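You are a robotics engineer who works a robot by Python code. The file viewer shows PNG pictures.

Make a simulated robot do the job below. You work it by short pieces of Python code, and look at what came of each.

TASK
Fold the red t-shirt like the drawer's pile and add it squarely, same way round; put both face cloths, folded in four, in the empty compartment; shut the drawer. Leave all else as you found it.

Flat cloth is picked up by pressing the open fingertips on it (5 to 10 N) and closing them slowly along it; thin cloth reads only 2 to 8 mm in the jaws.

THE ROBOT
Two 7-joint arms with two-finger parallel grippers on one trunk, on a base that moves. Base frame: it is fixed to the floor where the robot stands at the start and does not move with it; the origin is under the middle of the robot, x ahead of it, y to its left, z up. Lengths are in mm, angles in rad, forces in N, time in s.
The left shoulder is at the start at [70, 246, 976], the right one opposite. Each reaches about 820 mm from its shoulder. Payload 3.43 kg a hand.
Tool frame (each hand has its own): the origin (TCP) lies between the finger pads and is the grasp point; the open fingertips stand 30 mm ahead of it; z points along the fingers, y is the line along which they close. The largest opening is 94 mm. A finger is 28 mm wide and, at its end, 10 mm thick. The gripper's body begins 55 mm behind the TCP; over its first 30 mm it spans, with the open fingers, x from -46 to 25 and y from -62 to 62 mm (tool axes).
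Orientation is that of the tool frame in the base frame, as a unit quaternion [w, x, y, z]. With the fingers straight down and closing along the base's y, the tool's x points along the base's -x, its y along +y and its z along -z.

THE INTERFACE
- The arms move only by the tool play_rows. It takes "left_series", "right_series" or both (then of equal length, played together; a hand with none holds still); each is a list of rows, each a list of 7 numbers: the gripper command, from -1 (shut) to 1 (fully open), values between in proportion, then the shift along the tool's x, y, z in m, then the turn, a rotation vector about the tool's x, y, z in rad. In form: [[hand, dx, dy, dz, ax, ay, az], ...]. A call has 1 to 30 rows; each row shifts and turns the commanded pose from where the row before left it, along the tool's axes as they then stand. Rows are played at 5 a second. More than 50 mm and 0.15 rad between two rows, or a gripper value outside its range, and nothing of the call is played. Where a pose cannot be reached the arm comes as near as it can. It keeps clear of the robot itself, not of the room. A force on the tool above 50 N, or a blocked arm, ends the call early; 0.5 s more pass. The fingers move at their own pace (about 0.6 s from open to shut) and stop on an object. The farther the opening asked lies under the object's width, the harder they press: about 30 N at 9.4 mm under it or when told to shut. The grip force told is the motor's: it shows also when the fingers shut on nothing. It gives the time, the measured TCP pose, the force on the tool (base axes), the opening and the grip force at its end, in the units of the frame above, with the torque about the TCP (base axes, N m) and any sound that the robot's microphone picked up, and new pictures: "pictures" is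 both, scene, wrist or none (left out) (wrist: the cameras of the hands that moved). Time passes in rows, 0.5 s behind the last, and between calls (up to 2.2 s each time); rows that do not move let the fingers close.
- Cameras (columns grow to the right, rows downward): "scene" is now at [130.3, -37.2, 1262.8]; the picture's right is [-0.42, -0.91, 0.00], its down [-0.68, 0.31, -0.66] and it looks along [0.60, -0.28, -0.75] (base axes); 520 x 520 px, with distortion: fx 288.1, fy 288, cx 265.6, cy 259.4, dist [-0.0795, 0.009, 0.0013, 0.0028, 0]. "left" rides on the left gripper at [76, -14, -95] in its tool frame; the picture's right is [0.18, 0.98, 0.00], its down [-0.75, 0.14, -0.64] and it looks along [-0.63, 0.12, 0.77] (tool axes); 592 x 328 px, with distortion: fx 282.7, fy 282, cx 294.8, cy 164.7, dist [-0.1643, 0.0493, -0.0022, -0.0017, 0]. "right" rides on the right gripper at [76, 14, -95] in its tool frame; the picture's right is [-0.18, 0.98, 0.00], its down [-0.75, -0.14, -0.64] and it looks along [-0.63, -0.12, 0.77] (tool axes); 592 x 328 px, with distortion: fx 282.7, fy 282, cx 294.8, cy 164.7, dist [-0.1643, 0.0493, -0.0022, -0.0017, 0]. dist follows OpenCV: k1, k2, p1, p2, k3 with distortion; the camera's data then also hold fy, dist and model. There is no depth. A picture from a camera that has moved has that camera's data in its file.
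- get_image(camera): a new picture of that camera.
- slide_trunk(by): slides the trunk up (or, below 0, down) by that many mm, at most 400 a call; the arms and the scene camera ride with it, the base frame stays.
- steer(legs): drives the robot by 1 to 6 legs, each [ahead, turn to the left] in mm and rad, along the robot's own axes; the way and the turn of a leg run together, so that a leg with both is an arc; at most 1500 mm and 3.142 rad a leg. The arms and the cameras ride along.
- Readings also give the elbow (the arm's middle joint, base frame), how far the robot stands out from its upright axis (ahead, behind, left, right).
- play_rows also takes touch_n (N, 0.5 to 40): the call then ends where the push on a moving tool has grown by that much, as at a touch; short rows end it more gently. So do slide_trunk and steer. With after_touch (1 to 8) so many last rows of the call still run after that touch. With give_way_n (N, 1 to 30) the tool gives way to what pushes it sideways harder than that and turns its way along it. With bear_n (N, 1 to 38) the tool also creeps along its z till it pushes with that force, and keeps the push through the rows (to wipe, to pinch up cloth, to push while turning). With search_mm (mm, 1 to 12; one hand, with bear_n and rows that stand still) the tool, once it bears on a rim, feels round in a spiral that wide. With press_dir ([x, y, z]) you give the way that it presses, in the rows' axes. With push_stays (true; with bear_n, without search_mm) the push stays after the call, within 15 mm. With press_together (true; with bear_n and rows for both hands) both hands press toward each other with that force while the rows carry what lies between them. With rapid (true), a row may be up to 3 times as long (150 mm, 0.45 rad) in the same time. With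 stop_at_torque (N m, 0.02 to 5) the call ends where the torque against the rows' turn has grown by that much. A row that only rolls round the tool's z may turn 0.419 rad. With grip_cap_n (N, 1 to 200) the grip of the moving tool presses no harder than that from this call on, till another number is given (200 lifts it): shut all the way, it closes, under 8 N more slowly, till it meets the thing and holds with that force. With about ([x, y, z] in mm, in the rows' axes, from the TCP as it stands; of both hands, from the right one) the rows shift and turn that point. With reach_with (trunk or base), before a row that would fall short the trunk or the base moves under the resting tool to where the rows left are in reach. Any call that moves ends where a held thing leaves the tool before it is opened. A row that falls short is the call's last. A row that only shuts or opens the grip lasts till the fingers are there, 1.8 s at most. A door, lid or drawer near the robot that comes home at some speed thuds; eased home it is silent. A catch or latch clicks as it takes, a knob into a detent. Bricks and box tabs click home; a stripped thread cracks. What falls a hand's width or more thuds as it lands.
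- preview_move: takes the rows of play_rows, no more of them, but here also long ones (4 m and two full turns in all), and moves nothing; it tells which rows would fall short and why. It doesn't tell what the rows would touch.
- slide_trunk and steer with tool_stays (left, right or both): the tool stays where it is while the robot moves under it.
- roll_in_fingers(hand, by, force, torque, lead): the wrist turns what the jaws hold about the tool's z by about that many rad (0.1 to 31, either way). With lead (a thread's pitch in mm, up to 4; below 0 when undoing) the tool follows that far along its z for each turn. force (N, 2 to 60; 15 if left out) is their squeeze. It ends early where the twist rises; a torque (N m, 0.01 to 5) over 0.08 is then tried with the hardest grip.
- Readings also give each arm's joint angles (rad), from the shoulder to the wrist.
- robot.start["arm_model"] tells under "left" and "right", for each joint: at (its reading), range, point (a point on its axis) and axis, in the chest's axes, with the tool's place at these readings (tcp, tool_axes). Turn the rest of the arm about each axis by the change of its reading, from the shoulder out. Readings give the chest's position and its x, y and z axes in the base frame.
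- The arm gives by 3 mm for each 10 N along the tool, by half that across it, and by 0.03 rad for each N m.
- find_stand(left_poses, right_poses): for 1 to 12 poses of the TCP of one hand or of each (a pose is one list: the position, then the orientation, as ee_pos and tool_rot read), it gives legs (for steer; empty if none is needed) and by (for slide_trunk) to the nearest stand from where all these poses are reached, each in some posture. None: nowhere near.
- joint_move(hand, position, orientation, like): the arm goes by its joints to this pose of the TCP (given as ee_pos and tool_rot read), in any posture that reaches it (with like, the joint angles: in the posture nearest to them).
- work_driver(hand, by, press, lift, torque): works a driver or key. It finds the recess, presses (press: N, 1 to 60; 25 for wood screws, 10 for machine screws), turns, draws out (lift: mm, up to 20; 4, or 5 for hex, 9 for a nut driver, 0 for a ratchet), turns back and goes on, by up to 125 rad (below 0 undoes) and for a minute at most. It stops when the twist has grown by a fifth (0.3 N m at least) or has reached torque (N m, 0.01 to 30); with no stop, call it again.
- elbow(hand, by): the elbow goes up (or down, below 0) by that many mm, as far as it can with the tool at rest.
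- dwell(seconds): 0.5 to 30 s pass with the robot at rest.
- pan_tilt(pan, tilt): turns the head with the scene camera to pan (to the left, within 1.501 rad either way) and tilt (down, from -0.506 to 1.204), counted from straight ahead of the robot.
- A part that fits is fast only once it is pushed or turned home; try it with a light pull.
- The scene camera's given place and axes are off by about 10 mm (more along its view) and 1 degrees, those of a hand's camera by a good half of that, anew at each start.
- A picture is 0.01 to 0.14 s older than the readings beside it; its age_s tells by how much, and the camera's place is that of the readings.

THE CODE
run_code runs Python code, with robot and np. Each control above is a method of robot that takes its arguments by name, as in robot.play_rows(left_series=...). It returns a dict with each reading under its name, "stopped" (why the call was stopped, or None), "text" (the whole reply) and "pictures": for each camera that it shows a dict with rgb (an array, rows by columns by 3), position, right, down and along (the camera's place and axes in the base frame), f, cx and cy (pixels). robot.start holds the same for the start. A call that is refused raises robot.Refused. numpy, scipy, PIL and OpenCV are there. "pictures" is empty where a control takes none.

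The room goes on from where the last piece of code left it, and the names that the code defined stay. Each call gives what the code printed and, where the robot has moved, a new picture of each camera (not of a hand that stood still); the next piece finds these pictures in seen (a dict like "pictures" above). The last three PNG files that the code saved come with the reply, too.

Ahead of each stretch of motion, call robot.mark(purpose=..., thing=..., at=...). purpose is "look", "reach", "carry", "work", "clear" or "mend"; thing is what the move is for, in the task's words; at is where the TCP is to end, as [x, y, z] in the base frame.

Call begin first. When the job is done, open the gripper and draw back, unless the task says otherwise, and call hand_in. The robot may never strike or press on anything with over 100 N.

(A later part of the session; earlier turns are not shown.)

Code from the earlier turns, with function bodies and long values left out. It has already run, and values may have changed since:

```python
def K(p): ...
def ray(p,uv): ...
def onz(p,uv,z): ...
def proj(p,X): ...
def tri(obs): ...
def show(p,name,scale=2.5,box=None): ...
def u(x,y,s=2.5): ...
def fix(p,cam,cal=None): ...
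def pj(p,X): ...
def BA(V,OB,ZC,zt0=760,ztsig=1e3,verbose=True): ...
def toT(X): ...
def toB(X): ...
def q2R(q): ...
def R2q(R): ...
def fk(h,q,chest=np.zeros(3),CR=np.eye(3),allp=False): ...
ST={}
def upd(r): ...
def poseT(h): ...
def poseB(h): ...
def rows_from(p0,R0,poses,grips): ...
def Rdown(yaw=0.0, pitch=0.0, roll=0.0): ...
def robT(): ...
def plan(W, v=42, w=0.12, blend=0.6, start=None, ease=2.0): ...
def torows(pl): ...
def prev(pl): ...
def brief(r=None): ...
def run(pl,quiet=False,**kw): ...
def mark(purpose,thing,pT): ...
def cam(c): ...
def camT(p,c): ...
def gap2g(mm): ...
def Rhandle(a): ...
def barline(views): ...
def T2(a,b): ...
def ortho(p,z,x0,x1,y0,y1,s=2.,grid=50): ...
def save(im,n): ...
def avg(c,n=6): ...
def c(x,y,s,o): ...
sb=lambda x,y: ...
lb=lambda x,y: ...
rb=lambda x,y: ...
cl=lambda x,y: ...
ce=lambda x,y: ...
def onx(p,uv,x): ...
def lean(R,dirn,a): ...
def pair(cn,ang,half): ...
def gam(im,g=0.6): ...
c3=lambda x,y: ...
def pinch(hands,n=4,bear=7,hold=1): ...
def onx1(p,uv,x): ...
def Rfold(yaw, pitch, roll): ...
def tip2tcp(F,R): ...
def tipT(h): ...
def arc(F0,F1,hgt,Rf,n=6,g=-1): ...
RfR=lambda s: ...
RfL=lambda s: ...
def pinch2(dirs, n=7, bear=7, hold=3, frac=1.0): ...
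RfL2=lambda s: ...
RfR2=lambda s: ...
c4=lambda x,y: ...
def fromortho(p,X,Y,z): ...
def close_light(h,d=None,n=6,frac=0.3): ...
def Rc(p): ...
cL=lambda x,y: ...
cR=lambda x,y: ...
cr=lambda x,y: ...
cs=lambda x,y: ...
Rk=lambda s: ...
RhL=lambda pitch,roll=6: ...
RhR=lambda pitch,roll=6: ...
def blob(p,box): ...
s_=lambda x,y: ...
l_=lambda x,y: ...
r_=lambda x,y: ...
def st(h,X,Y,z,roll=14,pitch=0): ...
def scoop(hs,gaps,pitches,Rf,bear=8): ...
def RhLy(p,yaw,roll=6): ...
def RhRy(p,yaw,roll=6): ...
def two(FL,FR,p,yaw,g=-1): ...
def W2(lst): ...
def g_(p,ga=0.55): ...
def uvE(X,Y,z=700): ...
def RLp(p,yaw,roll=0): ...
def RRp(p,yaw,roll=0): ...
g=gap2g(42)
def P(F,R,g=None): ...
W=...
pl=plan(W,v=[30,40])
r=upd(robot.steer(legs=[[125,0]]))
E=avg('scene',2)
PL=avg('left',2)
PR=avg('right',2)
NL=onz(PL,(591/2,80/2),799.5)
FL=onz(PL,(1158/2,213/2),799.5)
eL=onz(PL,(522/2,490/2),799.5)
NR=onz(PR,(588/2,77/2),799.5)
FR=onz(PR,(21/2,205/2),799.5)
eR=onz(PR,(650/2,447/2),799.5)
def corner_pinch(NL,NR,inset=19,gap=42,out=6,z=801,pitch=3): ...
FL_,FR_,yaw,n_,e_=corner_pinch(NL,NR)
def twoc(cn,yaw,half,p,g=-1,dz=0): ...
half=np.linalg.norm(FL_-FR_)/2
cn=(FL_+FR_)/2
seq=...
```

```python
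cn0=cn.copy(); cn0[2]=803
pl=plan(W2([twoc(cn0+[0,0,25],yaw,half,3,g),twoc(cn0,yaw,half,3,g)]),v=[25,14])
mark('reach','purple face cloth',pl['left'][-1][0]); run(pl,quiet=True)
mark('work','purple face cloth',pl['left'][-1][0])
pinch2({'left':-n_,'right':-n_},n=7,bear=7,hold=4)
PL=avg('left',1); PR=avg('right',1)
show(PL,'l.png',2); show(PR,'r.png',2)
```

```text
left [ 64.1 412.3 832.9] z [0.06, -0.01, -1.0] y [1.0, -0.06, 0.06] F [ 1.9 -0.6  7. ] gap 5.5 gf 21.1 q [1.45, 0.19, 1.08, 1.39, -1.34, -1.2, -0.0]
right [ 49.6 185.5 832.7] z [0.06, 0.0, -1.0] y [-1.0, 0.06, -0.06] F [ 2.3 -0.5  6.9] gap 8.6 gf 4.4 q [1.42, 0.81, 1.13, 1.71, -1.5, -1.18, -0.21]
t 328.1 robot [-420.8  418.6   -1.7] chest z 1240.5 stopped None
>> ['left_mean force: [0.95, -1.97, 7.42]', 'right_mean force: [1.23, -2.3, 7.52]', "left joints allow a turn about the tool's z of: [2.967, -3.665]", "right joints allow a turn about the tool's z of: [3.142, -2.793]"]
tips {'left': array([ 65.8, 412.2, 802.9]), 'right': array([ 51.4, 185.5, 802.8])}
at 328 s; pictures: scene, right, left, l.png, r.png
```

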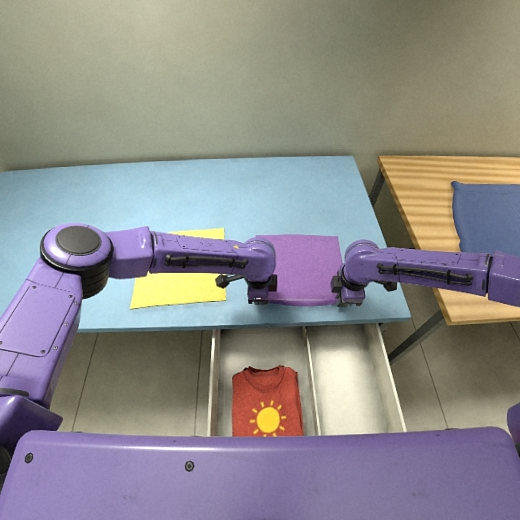

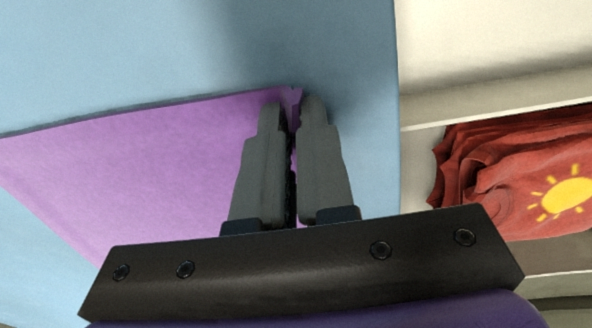

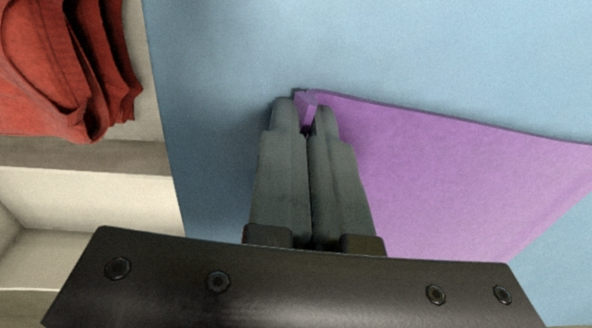

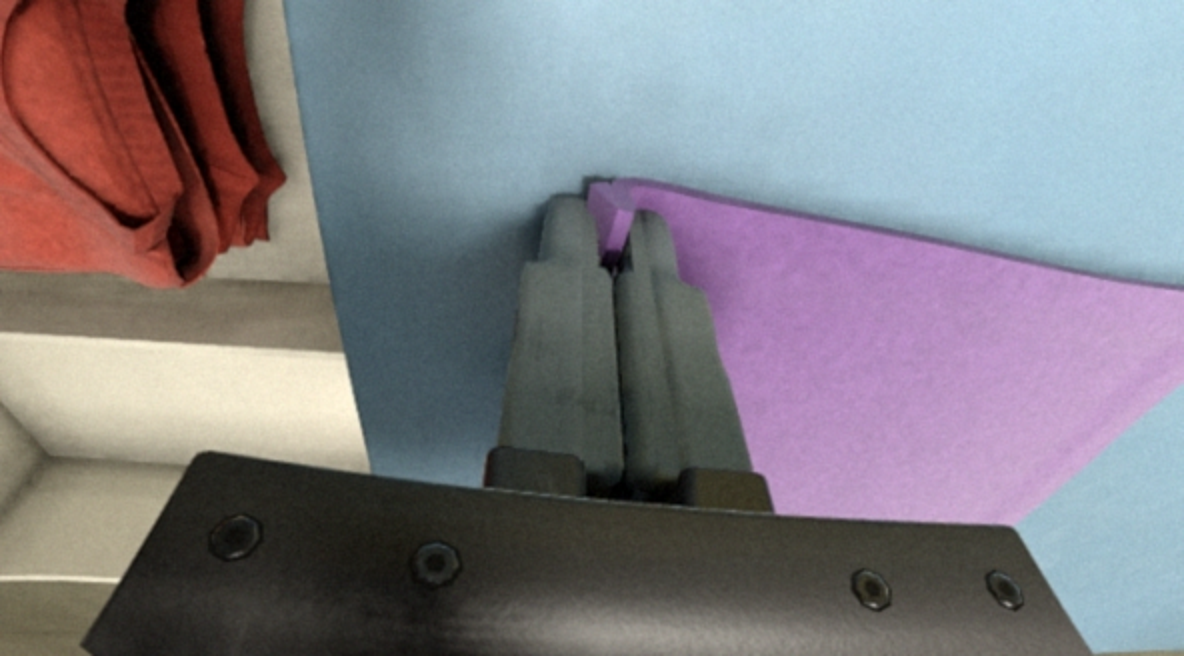

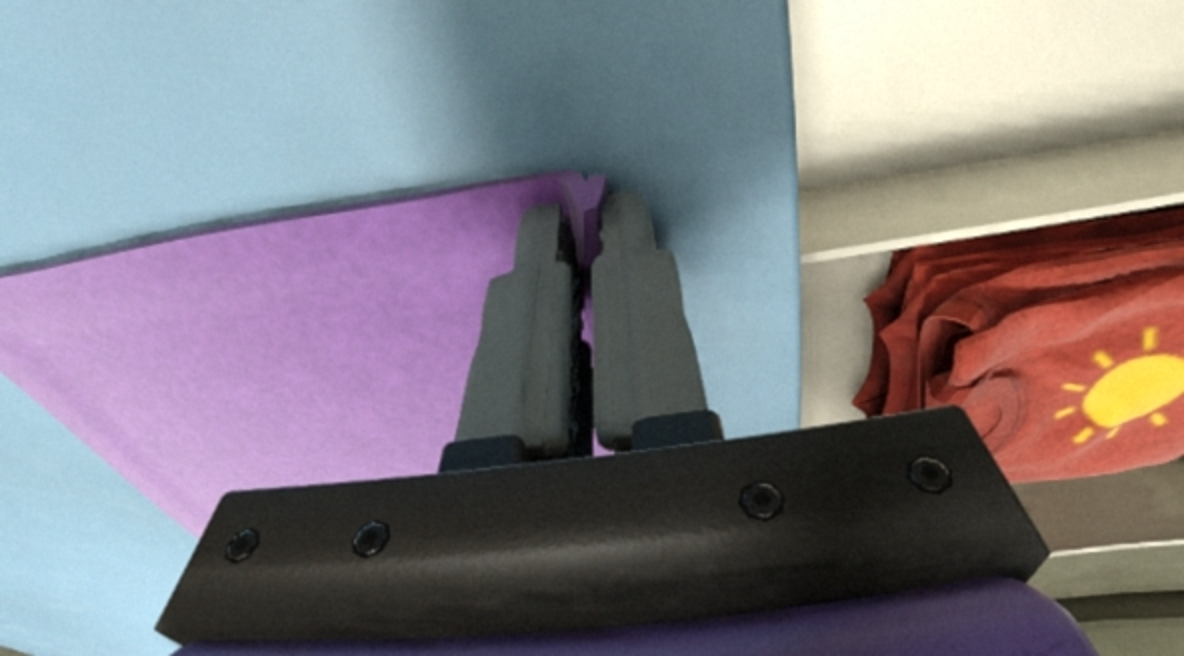

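```python
cn=(tipT('left')+tipT('right'))/2; half=np.linalg.norm(tipT('left')-tipT('right'))/2; print(cn,half)
seq=[twoc(cn+[0,0,25],yaw,half,3),twoc([52,298,930],-2.5,half+.5,2),twoc([42,297,1058],-1.5,half+1,0)]
pl=plan(W2(seq),v=[14,32,26])
if prev(pl):
    mark('work','purple face cloth',seq[-1][0][0]); run(pl)
    E=avg('scene',2); PL=avg('left',1); PR=avg('right',1)
    show(E,'e.png',4,(200,170,420,350)); show(PL,'l.png',2); show(PR,'r.png',2)
```

```text
[ 58.6 298.8 802.9] 113.58193193795952
12 rows: every row is in reach
left [  45.   410.8 1085.1] z [0.0, 0.0, -1.0] y [1.0, -0.03, 0.0] F [-0.6 -0.  -0.5] gap 4.8 gf 20.3 q [1.95, 0.32, 1.25, 1.66, -0.74, -1.62, 0.16]
right [  39.6  183.  1085.2] z [-0.0, -0.01, -1.0] y [-1.0, 0.03, 0.0] F [0. 0. 0.] gap 4.5 gf 26.4 q [1.96, 0.96, 1.23, 1.94, -0.82, -1.79, -0.08]
t 331.1 robot [-420.8  418.6   -1.7] chest z 1239.8 stopped None
>> ["left joints allow a turn about the tool's z of: [3.84, -3.665]", "right joints allow a turn about the tool's z of: [4.538, -3.491]"]
at 333 s; pictures: scene, right, left, e.png, l.png, r.png
```

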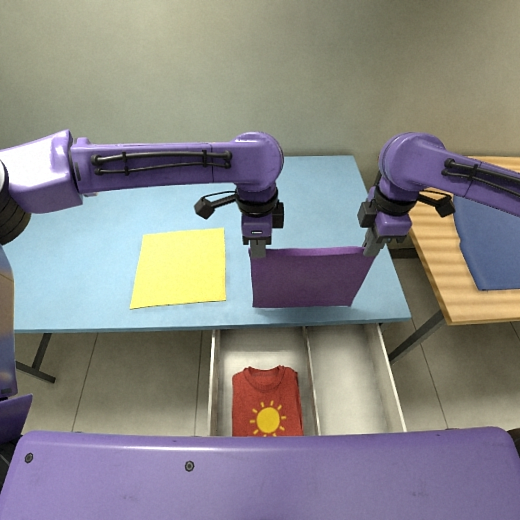

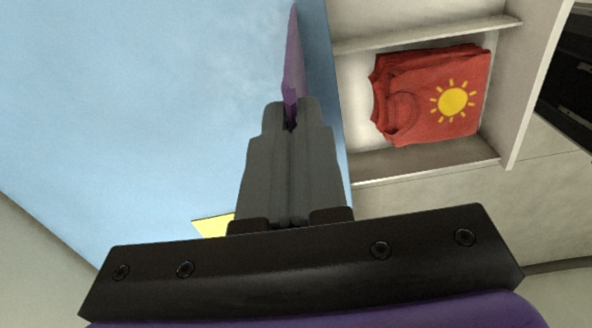

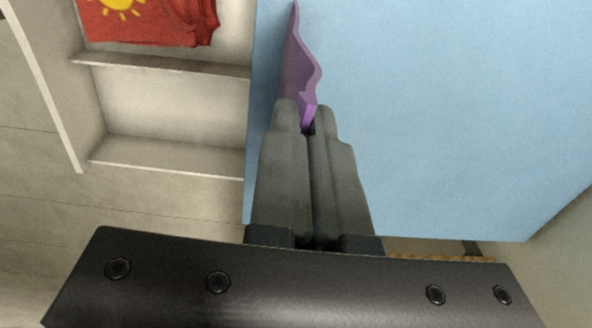

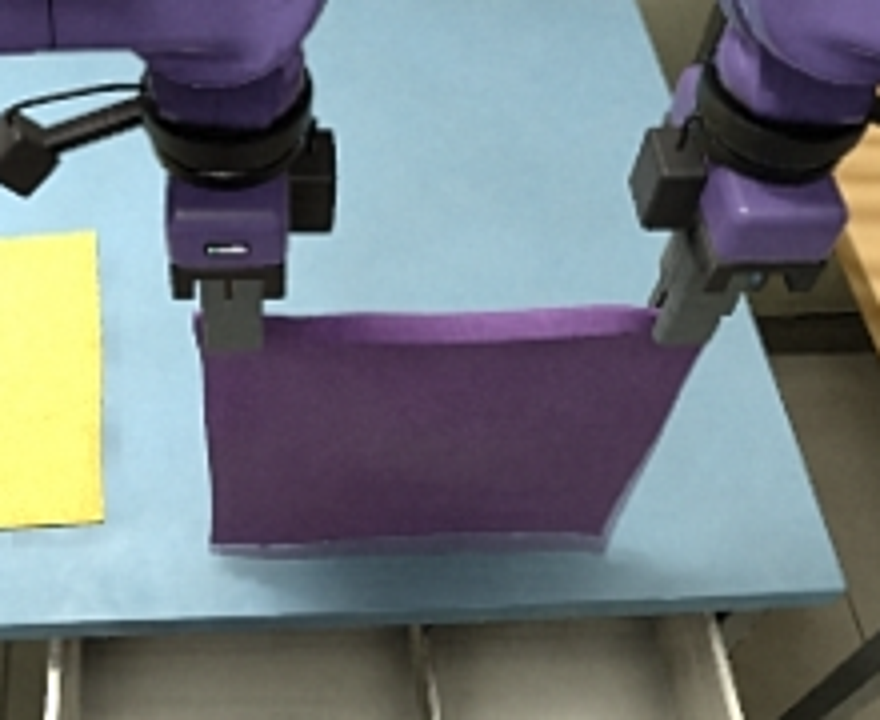

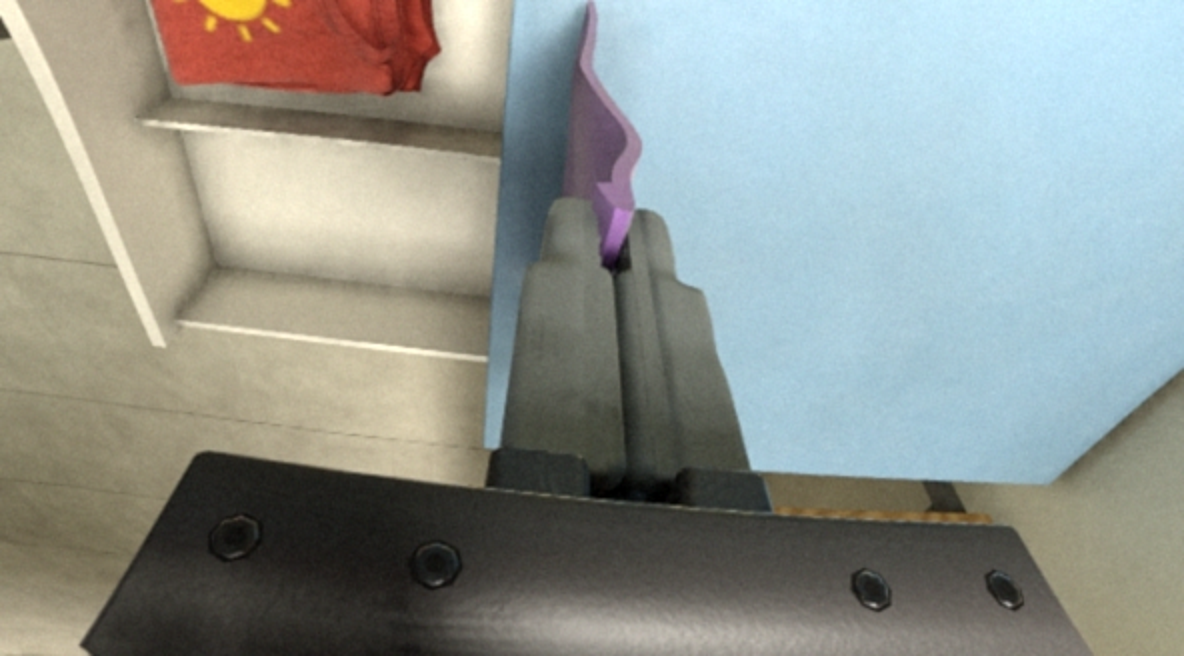

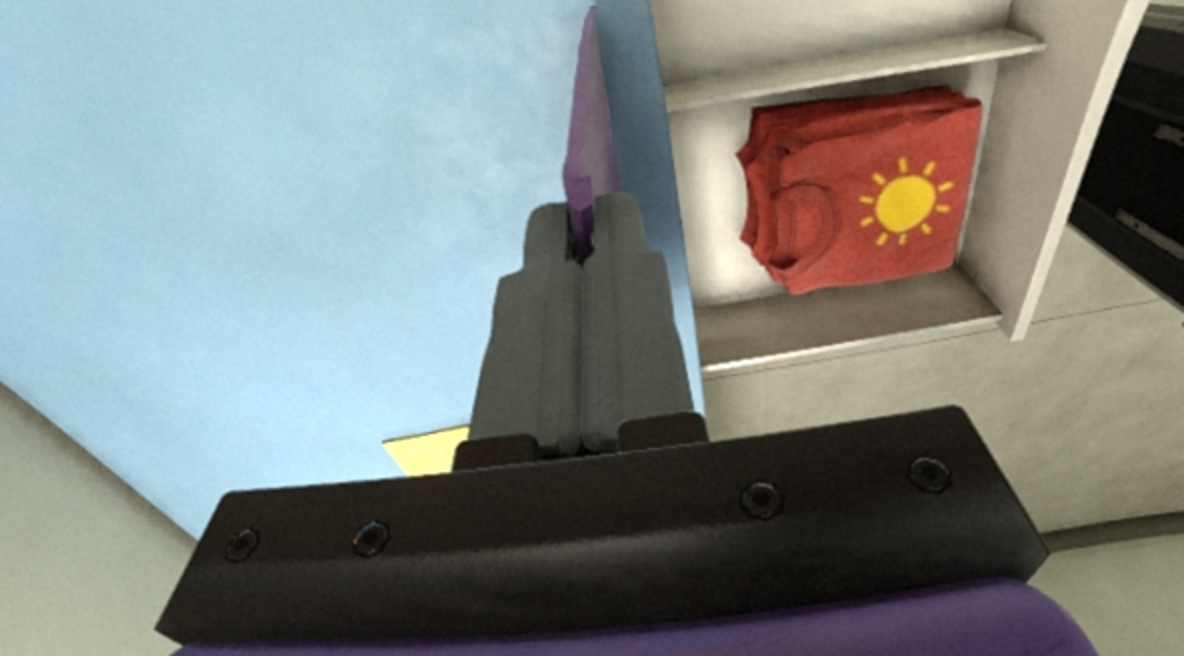

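```python
print(tri([(E,np.array([252.75,307.5])),(PL,np.array([295.5,1]))]))
print(tri([(E,np.array([351.25,307.3])),(PR,np.array([296,3]))]))
print(tipT('left'),tipT('right'))
```

```text
(array([ 44.4, 430. , 807.1]), [array([ 0.3, -0.2]), array([-0.2, -0.9])])
(array([ 30.5, 164.2, 814.2]), [array([-0.3, -0.3]), array([ 0.5, -0.7])])
[  45.   410.8 1055.1] [  39.6  182.8 1055.2]
at 333 s; pictures: none, as the robot has not moved
```

```python
half=114.2
seq=[twoc([60,297,1044],-1,half,0),twoc([92,297,1014],-1,half,-3),twoc([135,297,972],-1,half,0),twoc([180,297,926],-1,half,5)]
pl=plan(W2(seq),v=[14,18,22,20])
if prev(pl):
    mark('work','purple face cloth',seq[-1][0][0]); run(pl)
    E=avg('scene',2); PL=avg('left',1); PR=avg('right',1)
    save(ortho(E,801,0,300,100,500,2.5),'o.png'); show(PL,'l.png',2); show(PR,'r.png',2)
```

```text
12 rows: every row is in reach
left [179.5 412.  955.1] z [0.08, -0.0, -1.0] y [1.0, -0.01, 0.08] F [-0.4 -0.1  0.4] gap 4.8 gf 20.3 q [1.59, 0.09, 1.21, 1.01, -1.01, -1.46, -0.23]
right [174.9 183.1 955.5] z [0.08, 0.01, -1.0] y [-1.0, 0.02, -0.08] F [0.2 0.1 0.7] gap 4.5 gf 26.6 q [1.6, 0.64, 1.26, 1.33, -1.11, -1.44, -0.48]
t 337.0 robot [-420.8  418.6   -1.7] chest z 1239.9 stopped None
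>> ["left joints allow a turn about the tool's z of: [2.793, -3.665]", "right joints allow a turn about the tool's z of: [4.538, -2.618]"]
at 337 s; pictures: scene, right, left, o.png, l.png, r.png
```

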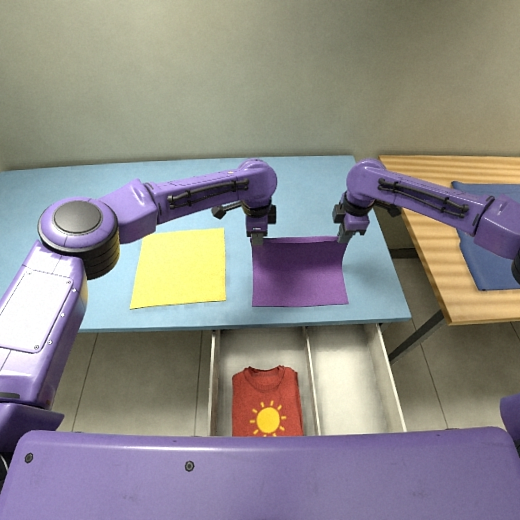

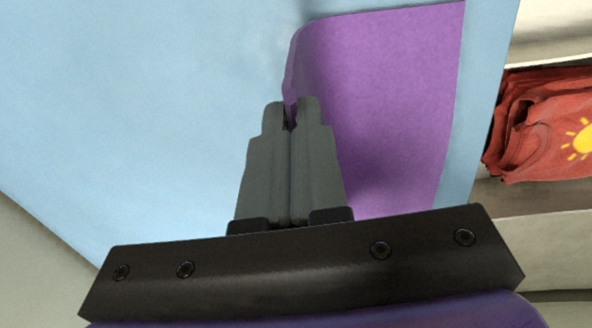

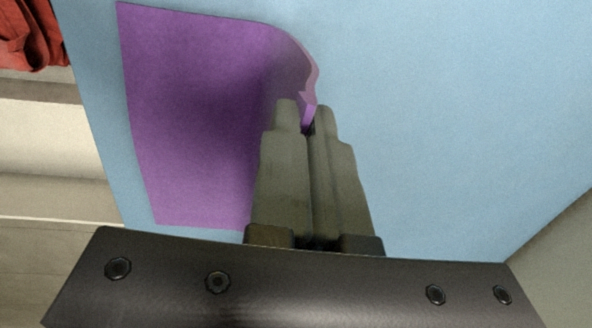

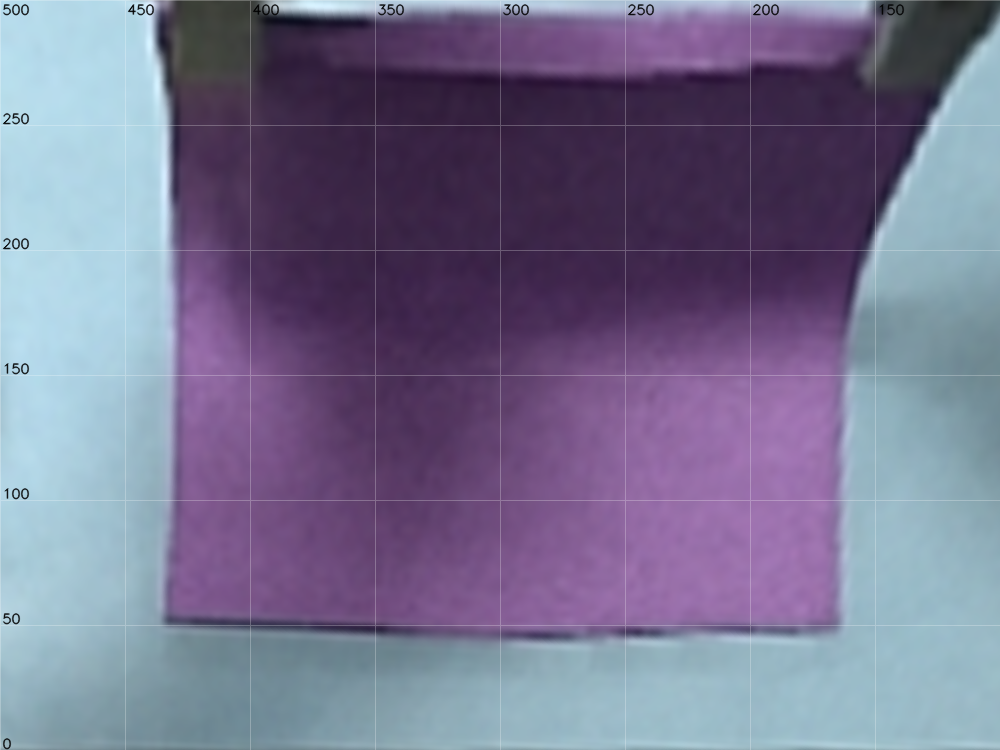

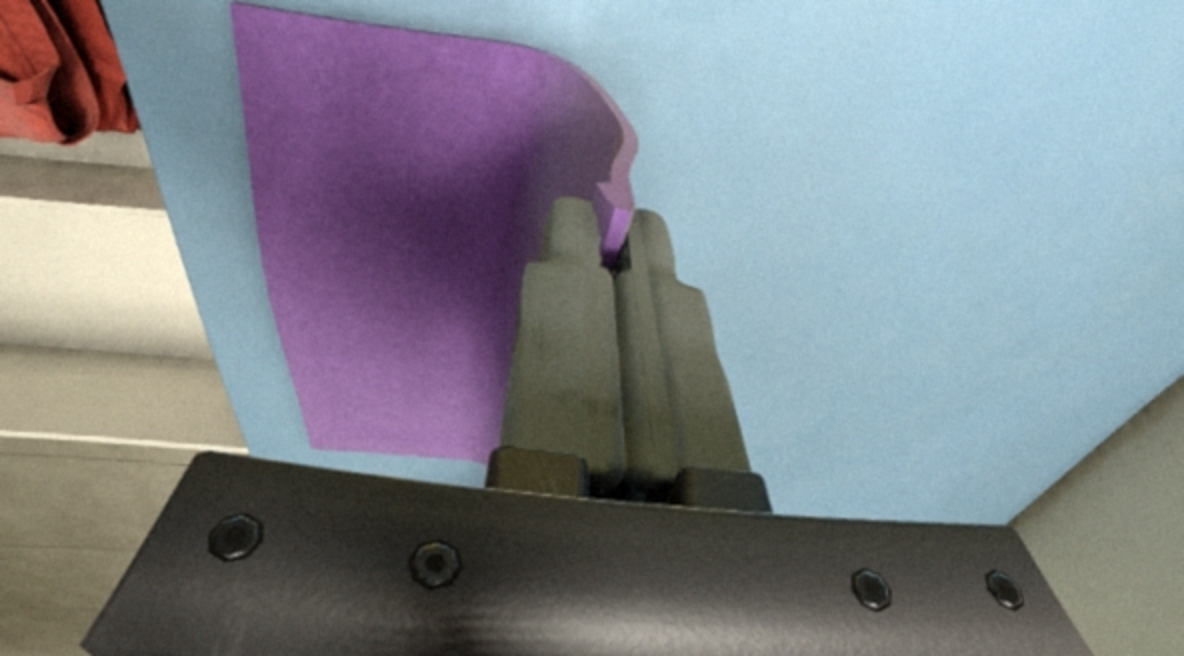

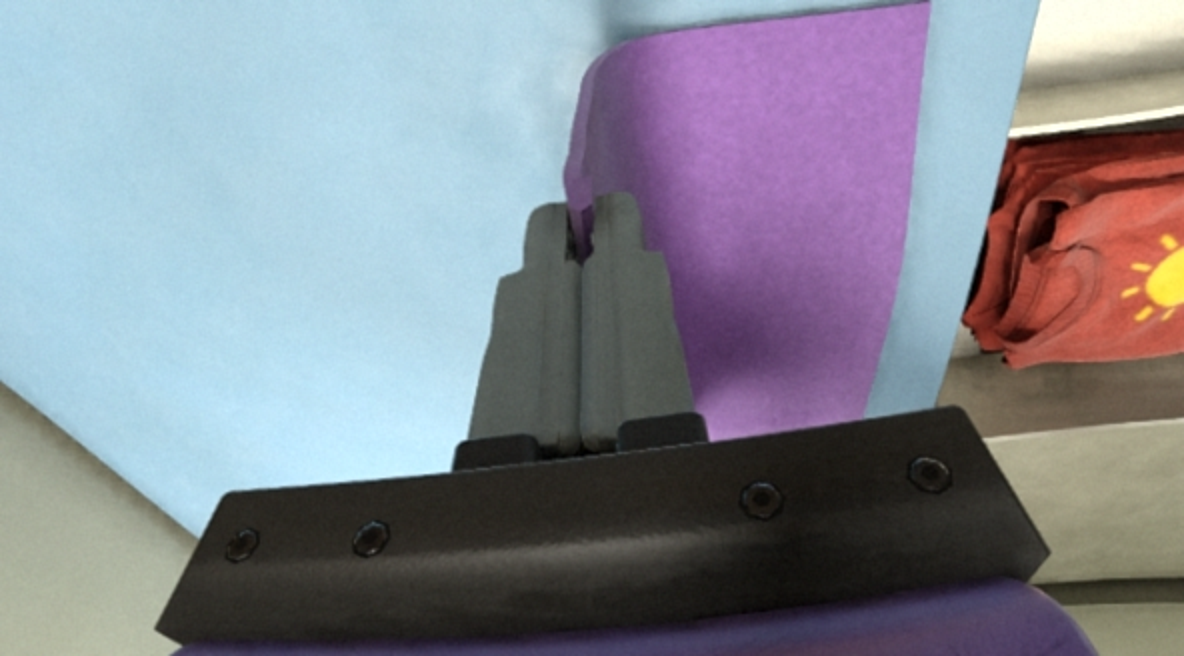

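```python
BL=onz(PL,(232/2,2/2),802); BR=onz(PR,(930/2,2/2),802); print(BL,BR,onz(PL,(311/2,447/2),802),onz(PL,(270/2,295/2),802))
e=(BL-BR)/np.linalg.norm(BL-BR); n_=np.array([e[1],-e[0],0]); yaw=np.degrees(np.arctan2(n_[1],n_[0])); mid=(BL+BR)/2; print(yaw,mid)
end=mid+n_*26; end[2]=815
def at(d,z): p=mid+n_*d; p[2]=z; return p
seq=[twoc(at(112,908),yaw,half,12),twoc(at(75,880),yaw,half,15),twoc(at(42,845),yaw,half,10),twoc(end,yaw,half,0)]
pl=plan(W2(seq),v=[18,20,18,12])
if prev(pl):
    mark('work','purple face cloth',seq[-1][0][0]); run(pl)
    E=avg('scene',2); PL=avg('left',1); PR=avg('right',1)
    save(ortho(E,805,0,300,100,500,2.5),'o.png'); show(PL,'l.png',2); show(PR,'r.png',2)
```

```text
[ 51.1 432.  802. ] [ 43.6 167.7 802. ] [ 46.1 161.1 802. ] [ 44.  290.1 802. ]
-1.6101903066502736 [ 47.4 299.9 802. ]
12 rows: every row is in reach
left [ 76.2 413.6 845. ] z [0.0, -0.0, -1.0] y [1.0, -0.03, 0.0] F [-0.1 -0.5  0.8] gap 4.7 gf 20.2 q [1.48, 0.17, 1.08, 1.32, -1.2, -1.24, -0.06]
right [ 71.  184.6 845.1] z [0.0, -0.0, -1.0] y [-1.0, 0.03, -0.0] F [0.3 0.4 1.2] gap 4.5 gf 26.2 q [1.46, 0.76, 1.14, 1.6, -1.34, -1.25, -0.33]
t 340.1 robot [-420.8  418.6   -1.7] chest z 1239.7 stopped None
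>> ["left joints allow a turn about the tool's z of: [2.967, -3.665]", "right joints allow a turn about the tool's z of: [4.887, -2.618]"]
at 340 s; pictures: scene, right, left, o.png, l.png, r.png
```

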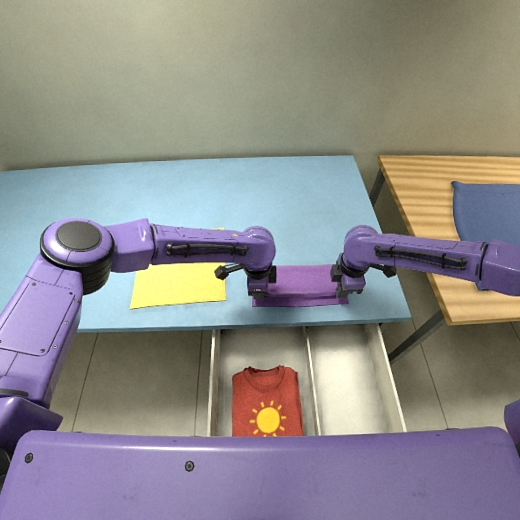

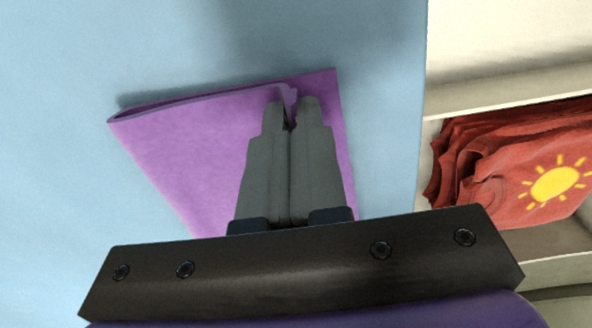

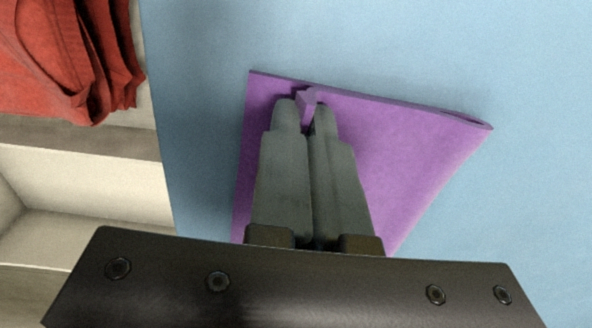

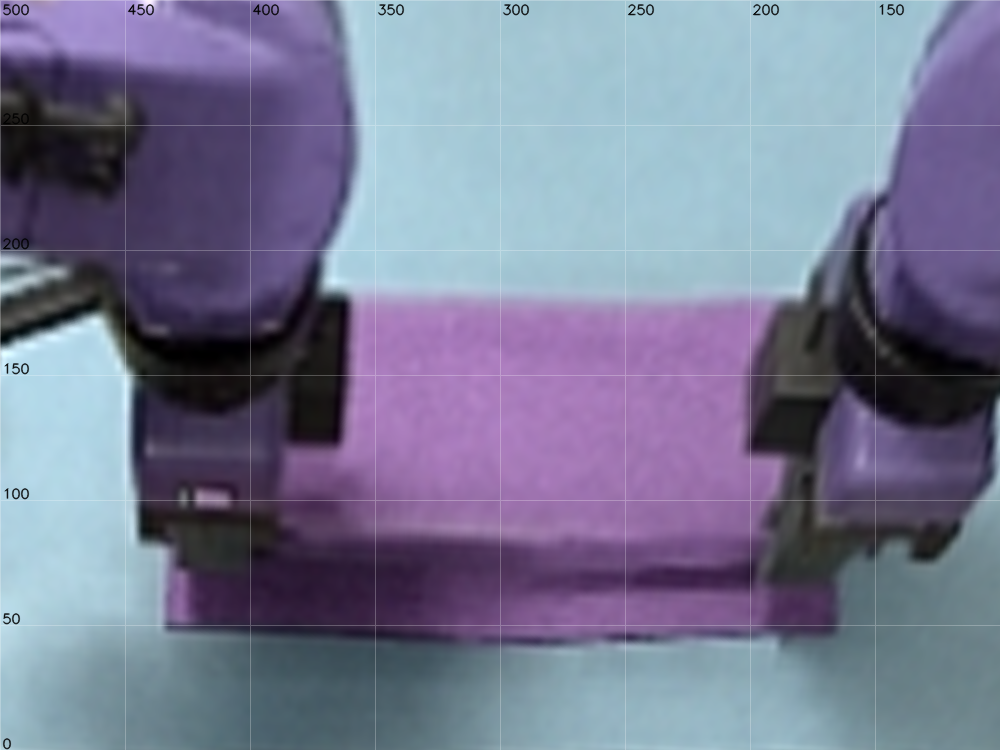

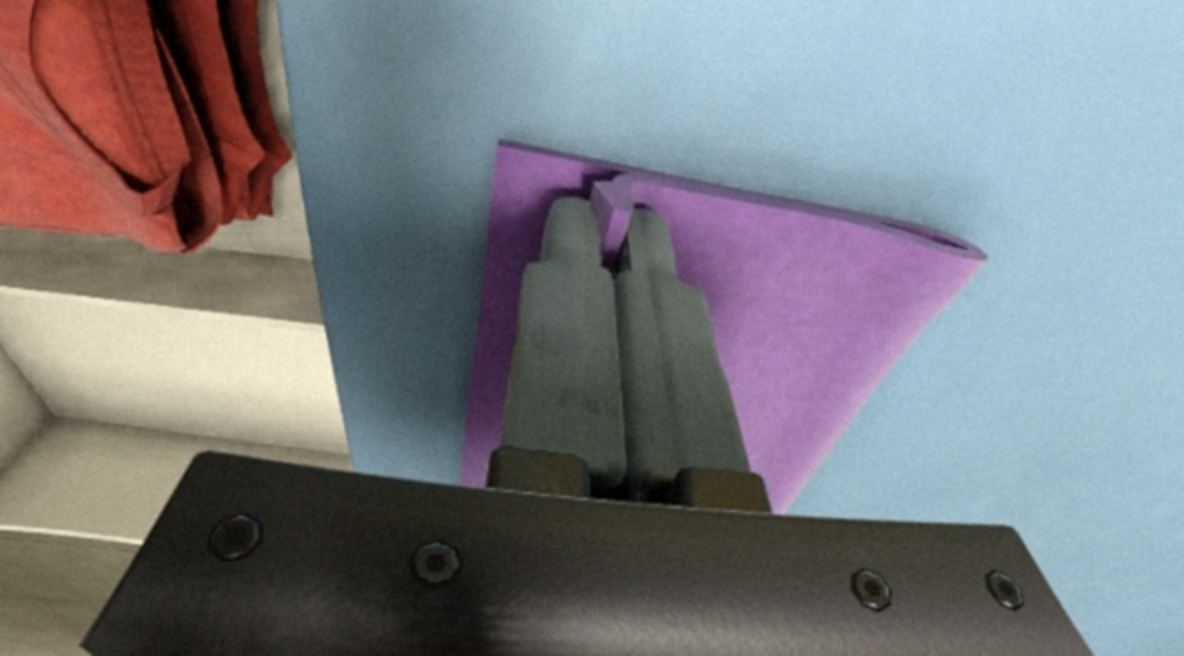

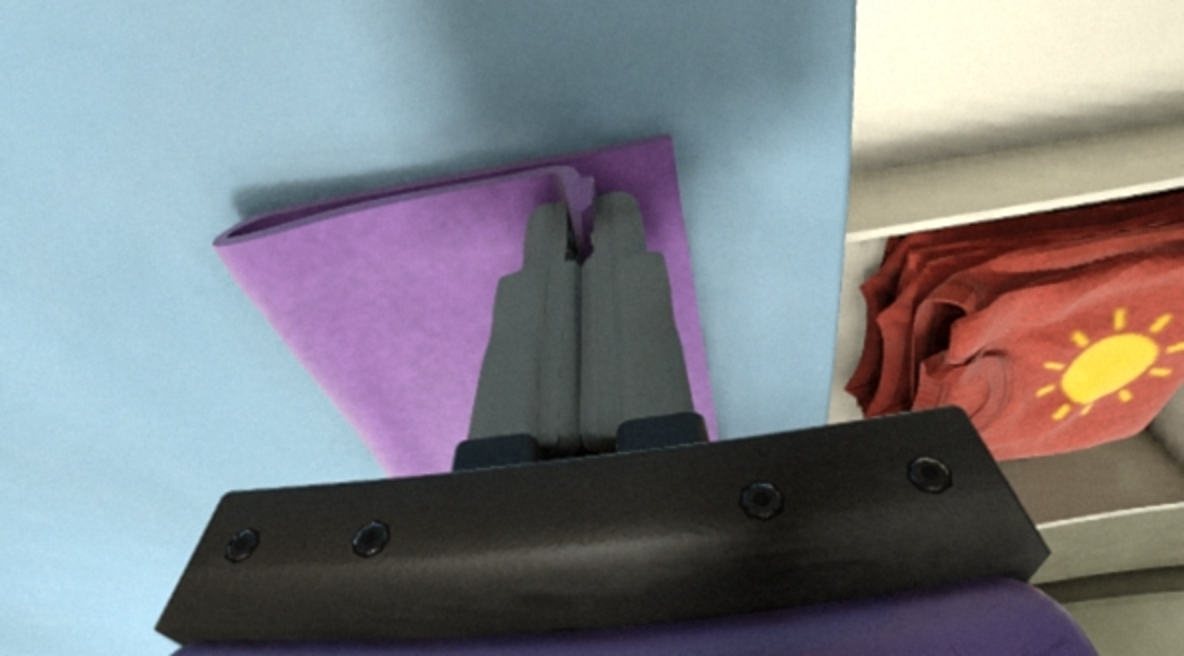

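```python
g=gap2g(46)
seq=[twoc(at(24,813),yaw,half,0,gap2g(14)),twoc(at(9,814),yaw,half,0,g),twoc(at(8,850),yaw,half,0,g)]
pl=plan(W2(seq),v=[3,6,16],blend=0.3,ease=1)
mark('clear','purple face cloth',seq[-1][0][0]); run(pl)
E=avg('scene',2); PL=avg('left',1); PR=avg('right',1)
save(ortho(E,805,0,300,100,500,2.5),'o.png'); show(PL,'l.png',2); show(PR,'r.png',2)
```

```text
left [ 58.9 413.6 880.1] z [-0.0, 0.01, -1.0] y [1.0, -0.03, -0.0] F [-0.6  0.5  0. ] gap 45.6 gf 0.0 q [1.56, 0.21, 1.09, 1.46, -1.17, -1.28, 0.02]
right [ 51.6 185.3 879.6] z [0.0, 0.0, -1.0] y [-1.0, 0.03, -0.0] F [ 0.3 -0.6  0.5] gap 46.4 gf 0.0 q [1.51, 0.84, 1.15, 1.75, -1.34, -1.32, -0.25]
t 342.1 robot [-420.8  418.6   -1.7] chest z 1243.9 stopped None
>> ["left joints allow a turn about the tool's z of: [3.142, -3.665]", "right joints allow a turn about the tool's z of: [3.316, -2.793]"]
at 342 s; pictures: scene, right, left, o.png, l.png, r.png
```

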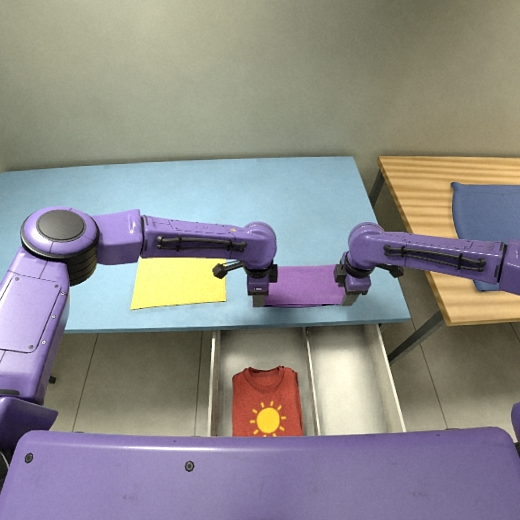

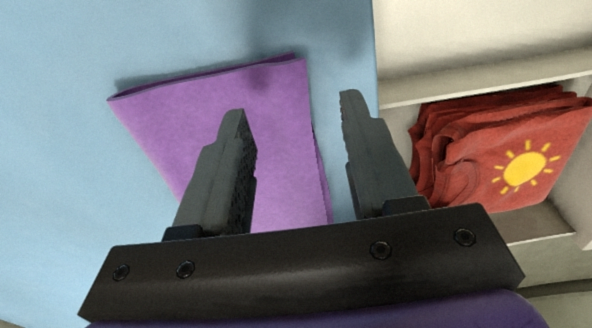

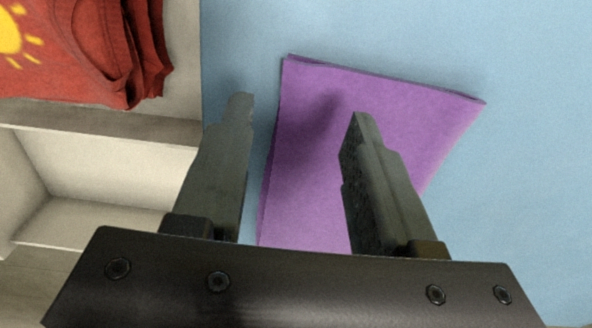

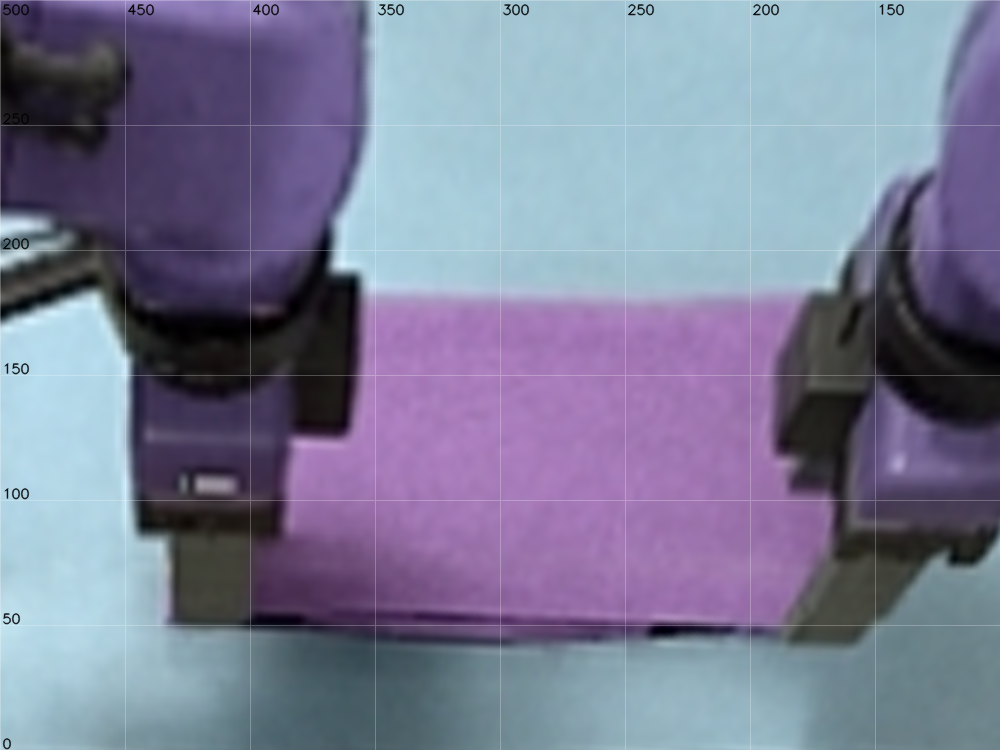

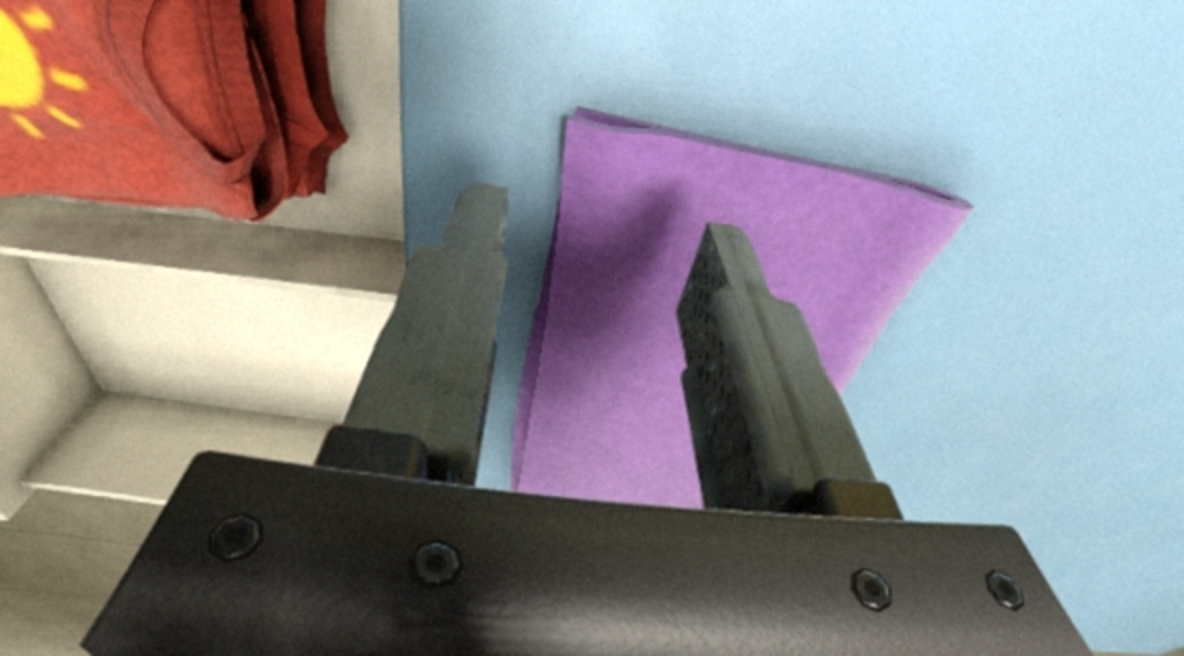

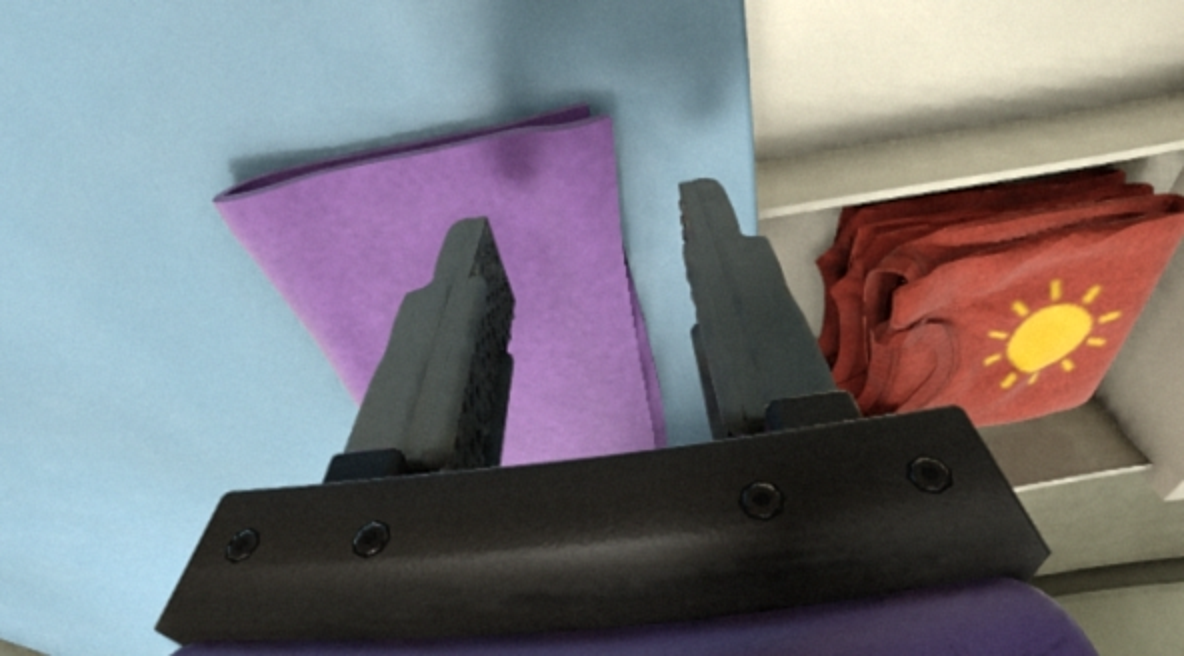

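```python
brief()
a1=onz(PL,(567/2,117/2),807); a2=onz(PL,(972/2,207/2),808); a0=onz(PL,(577/2,107/2),801); am=onz(PL,(760/2,156/2),807)
b1=onz(PR,(611/2,117/2),807); b2=onz(PR,(213/2,200/2),808); b0=onz(PR,(588/2,104/2),801); bm=onz(PR,(420/2,152/2),807)
print(a0,a1,am,a2); print(b0,b1,bm,b2)
```

```text
left [ 58.9 413.6 880.1] z [-0.0, 0.01, -1.0] y [1.0, -0.03, -0.0] F [-0.6  0.5  0. ] gap 45.6 gf 0.0 q [1.56, 0.21, 1.09, 1.46, -1.17, -1.28, 0.02]
right [ 51.6 185.3 879.6] z [0.0, 0.0, -1.0] y [-1.0, 0.03, -0.0] F [ 0.3 -0.6  0.5] gap 46.4 gf 0.0 q [1.51, 0.84, 1.15, 1.75, -1.34, -1.32, -0.25]
t 342.1 robot [-420.8  418.6   -1.7] chest z 1243.9 stopped None
[ 51.8 431.9 801. ] [ 49.2 430.5 807. ] [108.2 428.6 807. ] [186.8 426.7 808. ]
[ 47.  166.1 801. ] [ 40.7 169.6 807. ] [101.4 166.9 807. ] [179.3 163.8 808. ]
at 342 s; pictures: none, as the robot has not moved
```

```python
ya=-1.5
def Ry(roll,yaw=None,pitch=0): return Rdown(np.radians(ya if yaw is None else yaw),np.radians(pitch),np.radians(roll))
eY=np.array([-np.sin(np.radians(ya)),np.cos(np.radians(ya)),0]); eX=np.array([eY[1],-eY[0],0])
edgeL=np.array([114.,429,0]); edgeR=edgeL-eY*262.3; print(edgeR)
F0=edgeL-eY*21; F0[2]=807
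g=gap2g(54)
W={'right':[P([85,300,872],Ry(-3,45),g),P(F0+[0,0,38],Ry(-7),g),P(F0,Ry(-7),g)],
   'left':[P([55,560,885],RLp(1,0),gap2g(42)),P([62,715,890],RLp(3,3),gap2g(42)),P([64,752,885],RLp(3,3.5),gap2g(42))]}
pl=plan(W,v=[42,42,14],w=0.14)
F1=edgeR+eY*30; F1[2]=818
test={'right':W['right']+arc(F0,F1,110,lambda s:Ry(-7+47*s))}
test['left']=W['left']+[W['left'][-1]]*6
print(prev(plan(test)))
if prev(pl):
    mark('reach','purple face cloth',W['right'][-1][0]); run(pl)
    PR=avg('right',1); show(PR,'r.png',2)
```

```text
[107.1 166.8   0. ]
25 rows: every row is in reach
True
16 rows: every row is in reach
left [ 62.3 752.2 915.1] z [0.05, 0.0, -1.0] y [1.0, 0.06, 0.05] F [-0.5 -0.1  0.4] gap 42.6 gf 0.0 q [1.8, 1.16, 0.92, 1.82, -1.28, -1.26, -0.48]
right [113.7 411.7 836.1] z [-0.0, -0.13, -0.99] y [0.03, 0.99, -0.13] F [ 0.1 -0.8  1.3] gap 53.4 gf 0.0 q [1.42, -0.09, 1.02, 0.91, -1.03, -1.38, 1.41]
t 345.6 robot [-420.8  418.6   -1.7] chest z 1240.3 stopped None
>> ["left joints allow a turn about the tool's z of: [2.443, -3.491]", "right joints allow a turn about the tool's z of: [1.92, -4.363]"]
at 346 s; pictures: scene, right, left, r.png
```

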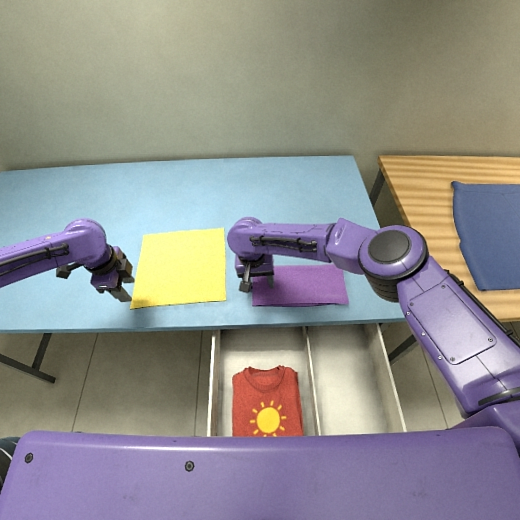

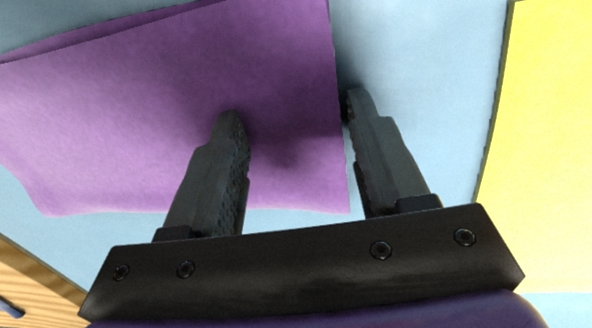

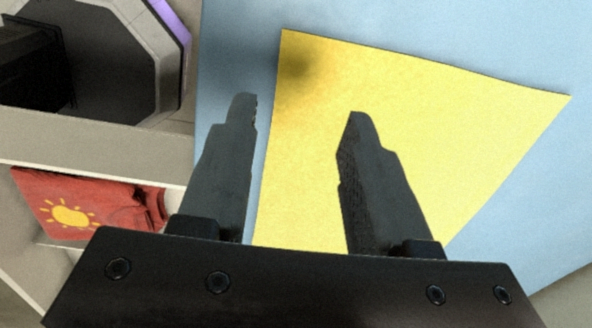

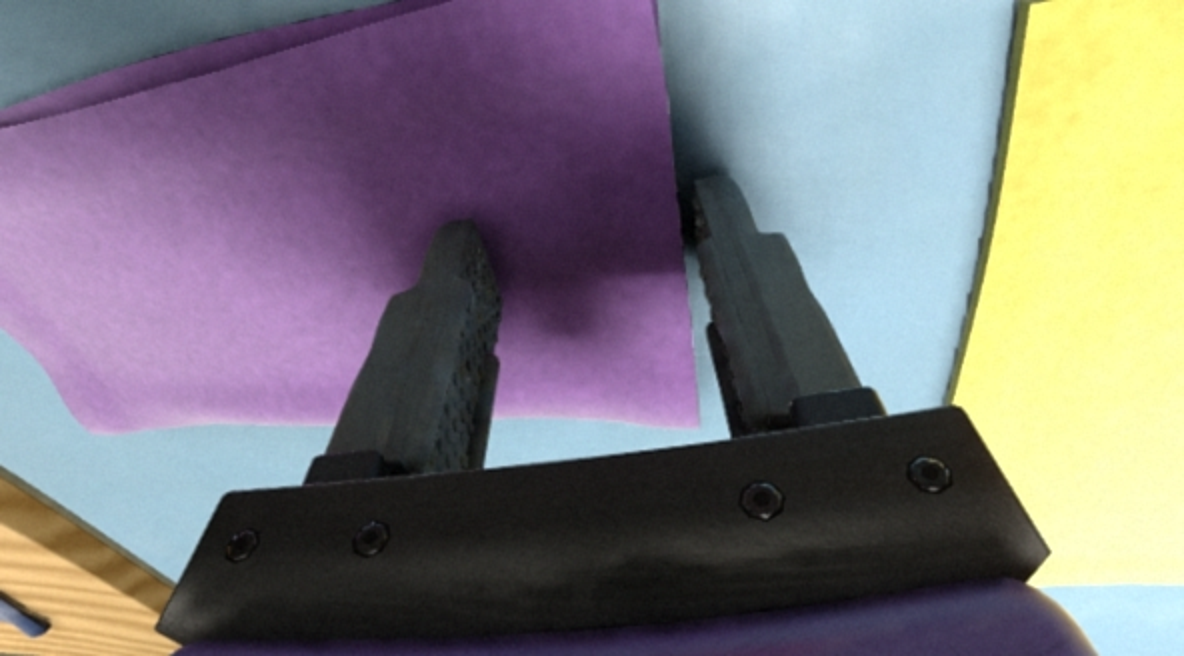

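```python
mark('work','purple face cloth',poseT('right')[0]+eY*24)
pinch2({'right':eY},n=8,bear=7,hold=4)
PR=avg('right',1); show(PR,'r.png',2)
E=avg('scene',2); show(E,'e.png',5,(220,230,370,330))
```

```text
left [ 61.4 751.8 915.6] z [0.05, 0.0, -1.0] y [1.0, 0.06, 0.05] F [-0.5 -0.5  0.5] gap 42.6 gf 0.0 q [1.8, 1.16, 0.92, 1.82, -1.28, -1.26, -0.48]
right [114.7 435.  836. ] z [-0.01, -0.13, -0.99] y [0.03, 0.99, -0.13] F [-0.7 -3.3  9.4] gap 9.8 gf 28.4 q [1.39, -0.18, 1.02, 0.78, -1.0, -1.41, 1.39]
t 348.5 robot [-420.8  418.6   -1.7] chest z 1240.3 stopped None
>> ['left_mean force: [-0.37, 0.12, 0.31]', 'right_mean force: [-2.66, -2.15, 10.29]', "right joints allow a turn about the tool's z of: [1.745, -4.363]"]
tips {'right': array([114.5, 431.1, 806.3])}
at 349 s; pictures: scene, right, r.png, e.png
```

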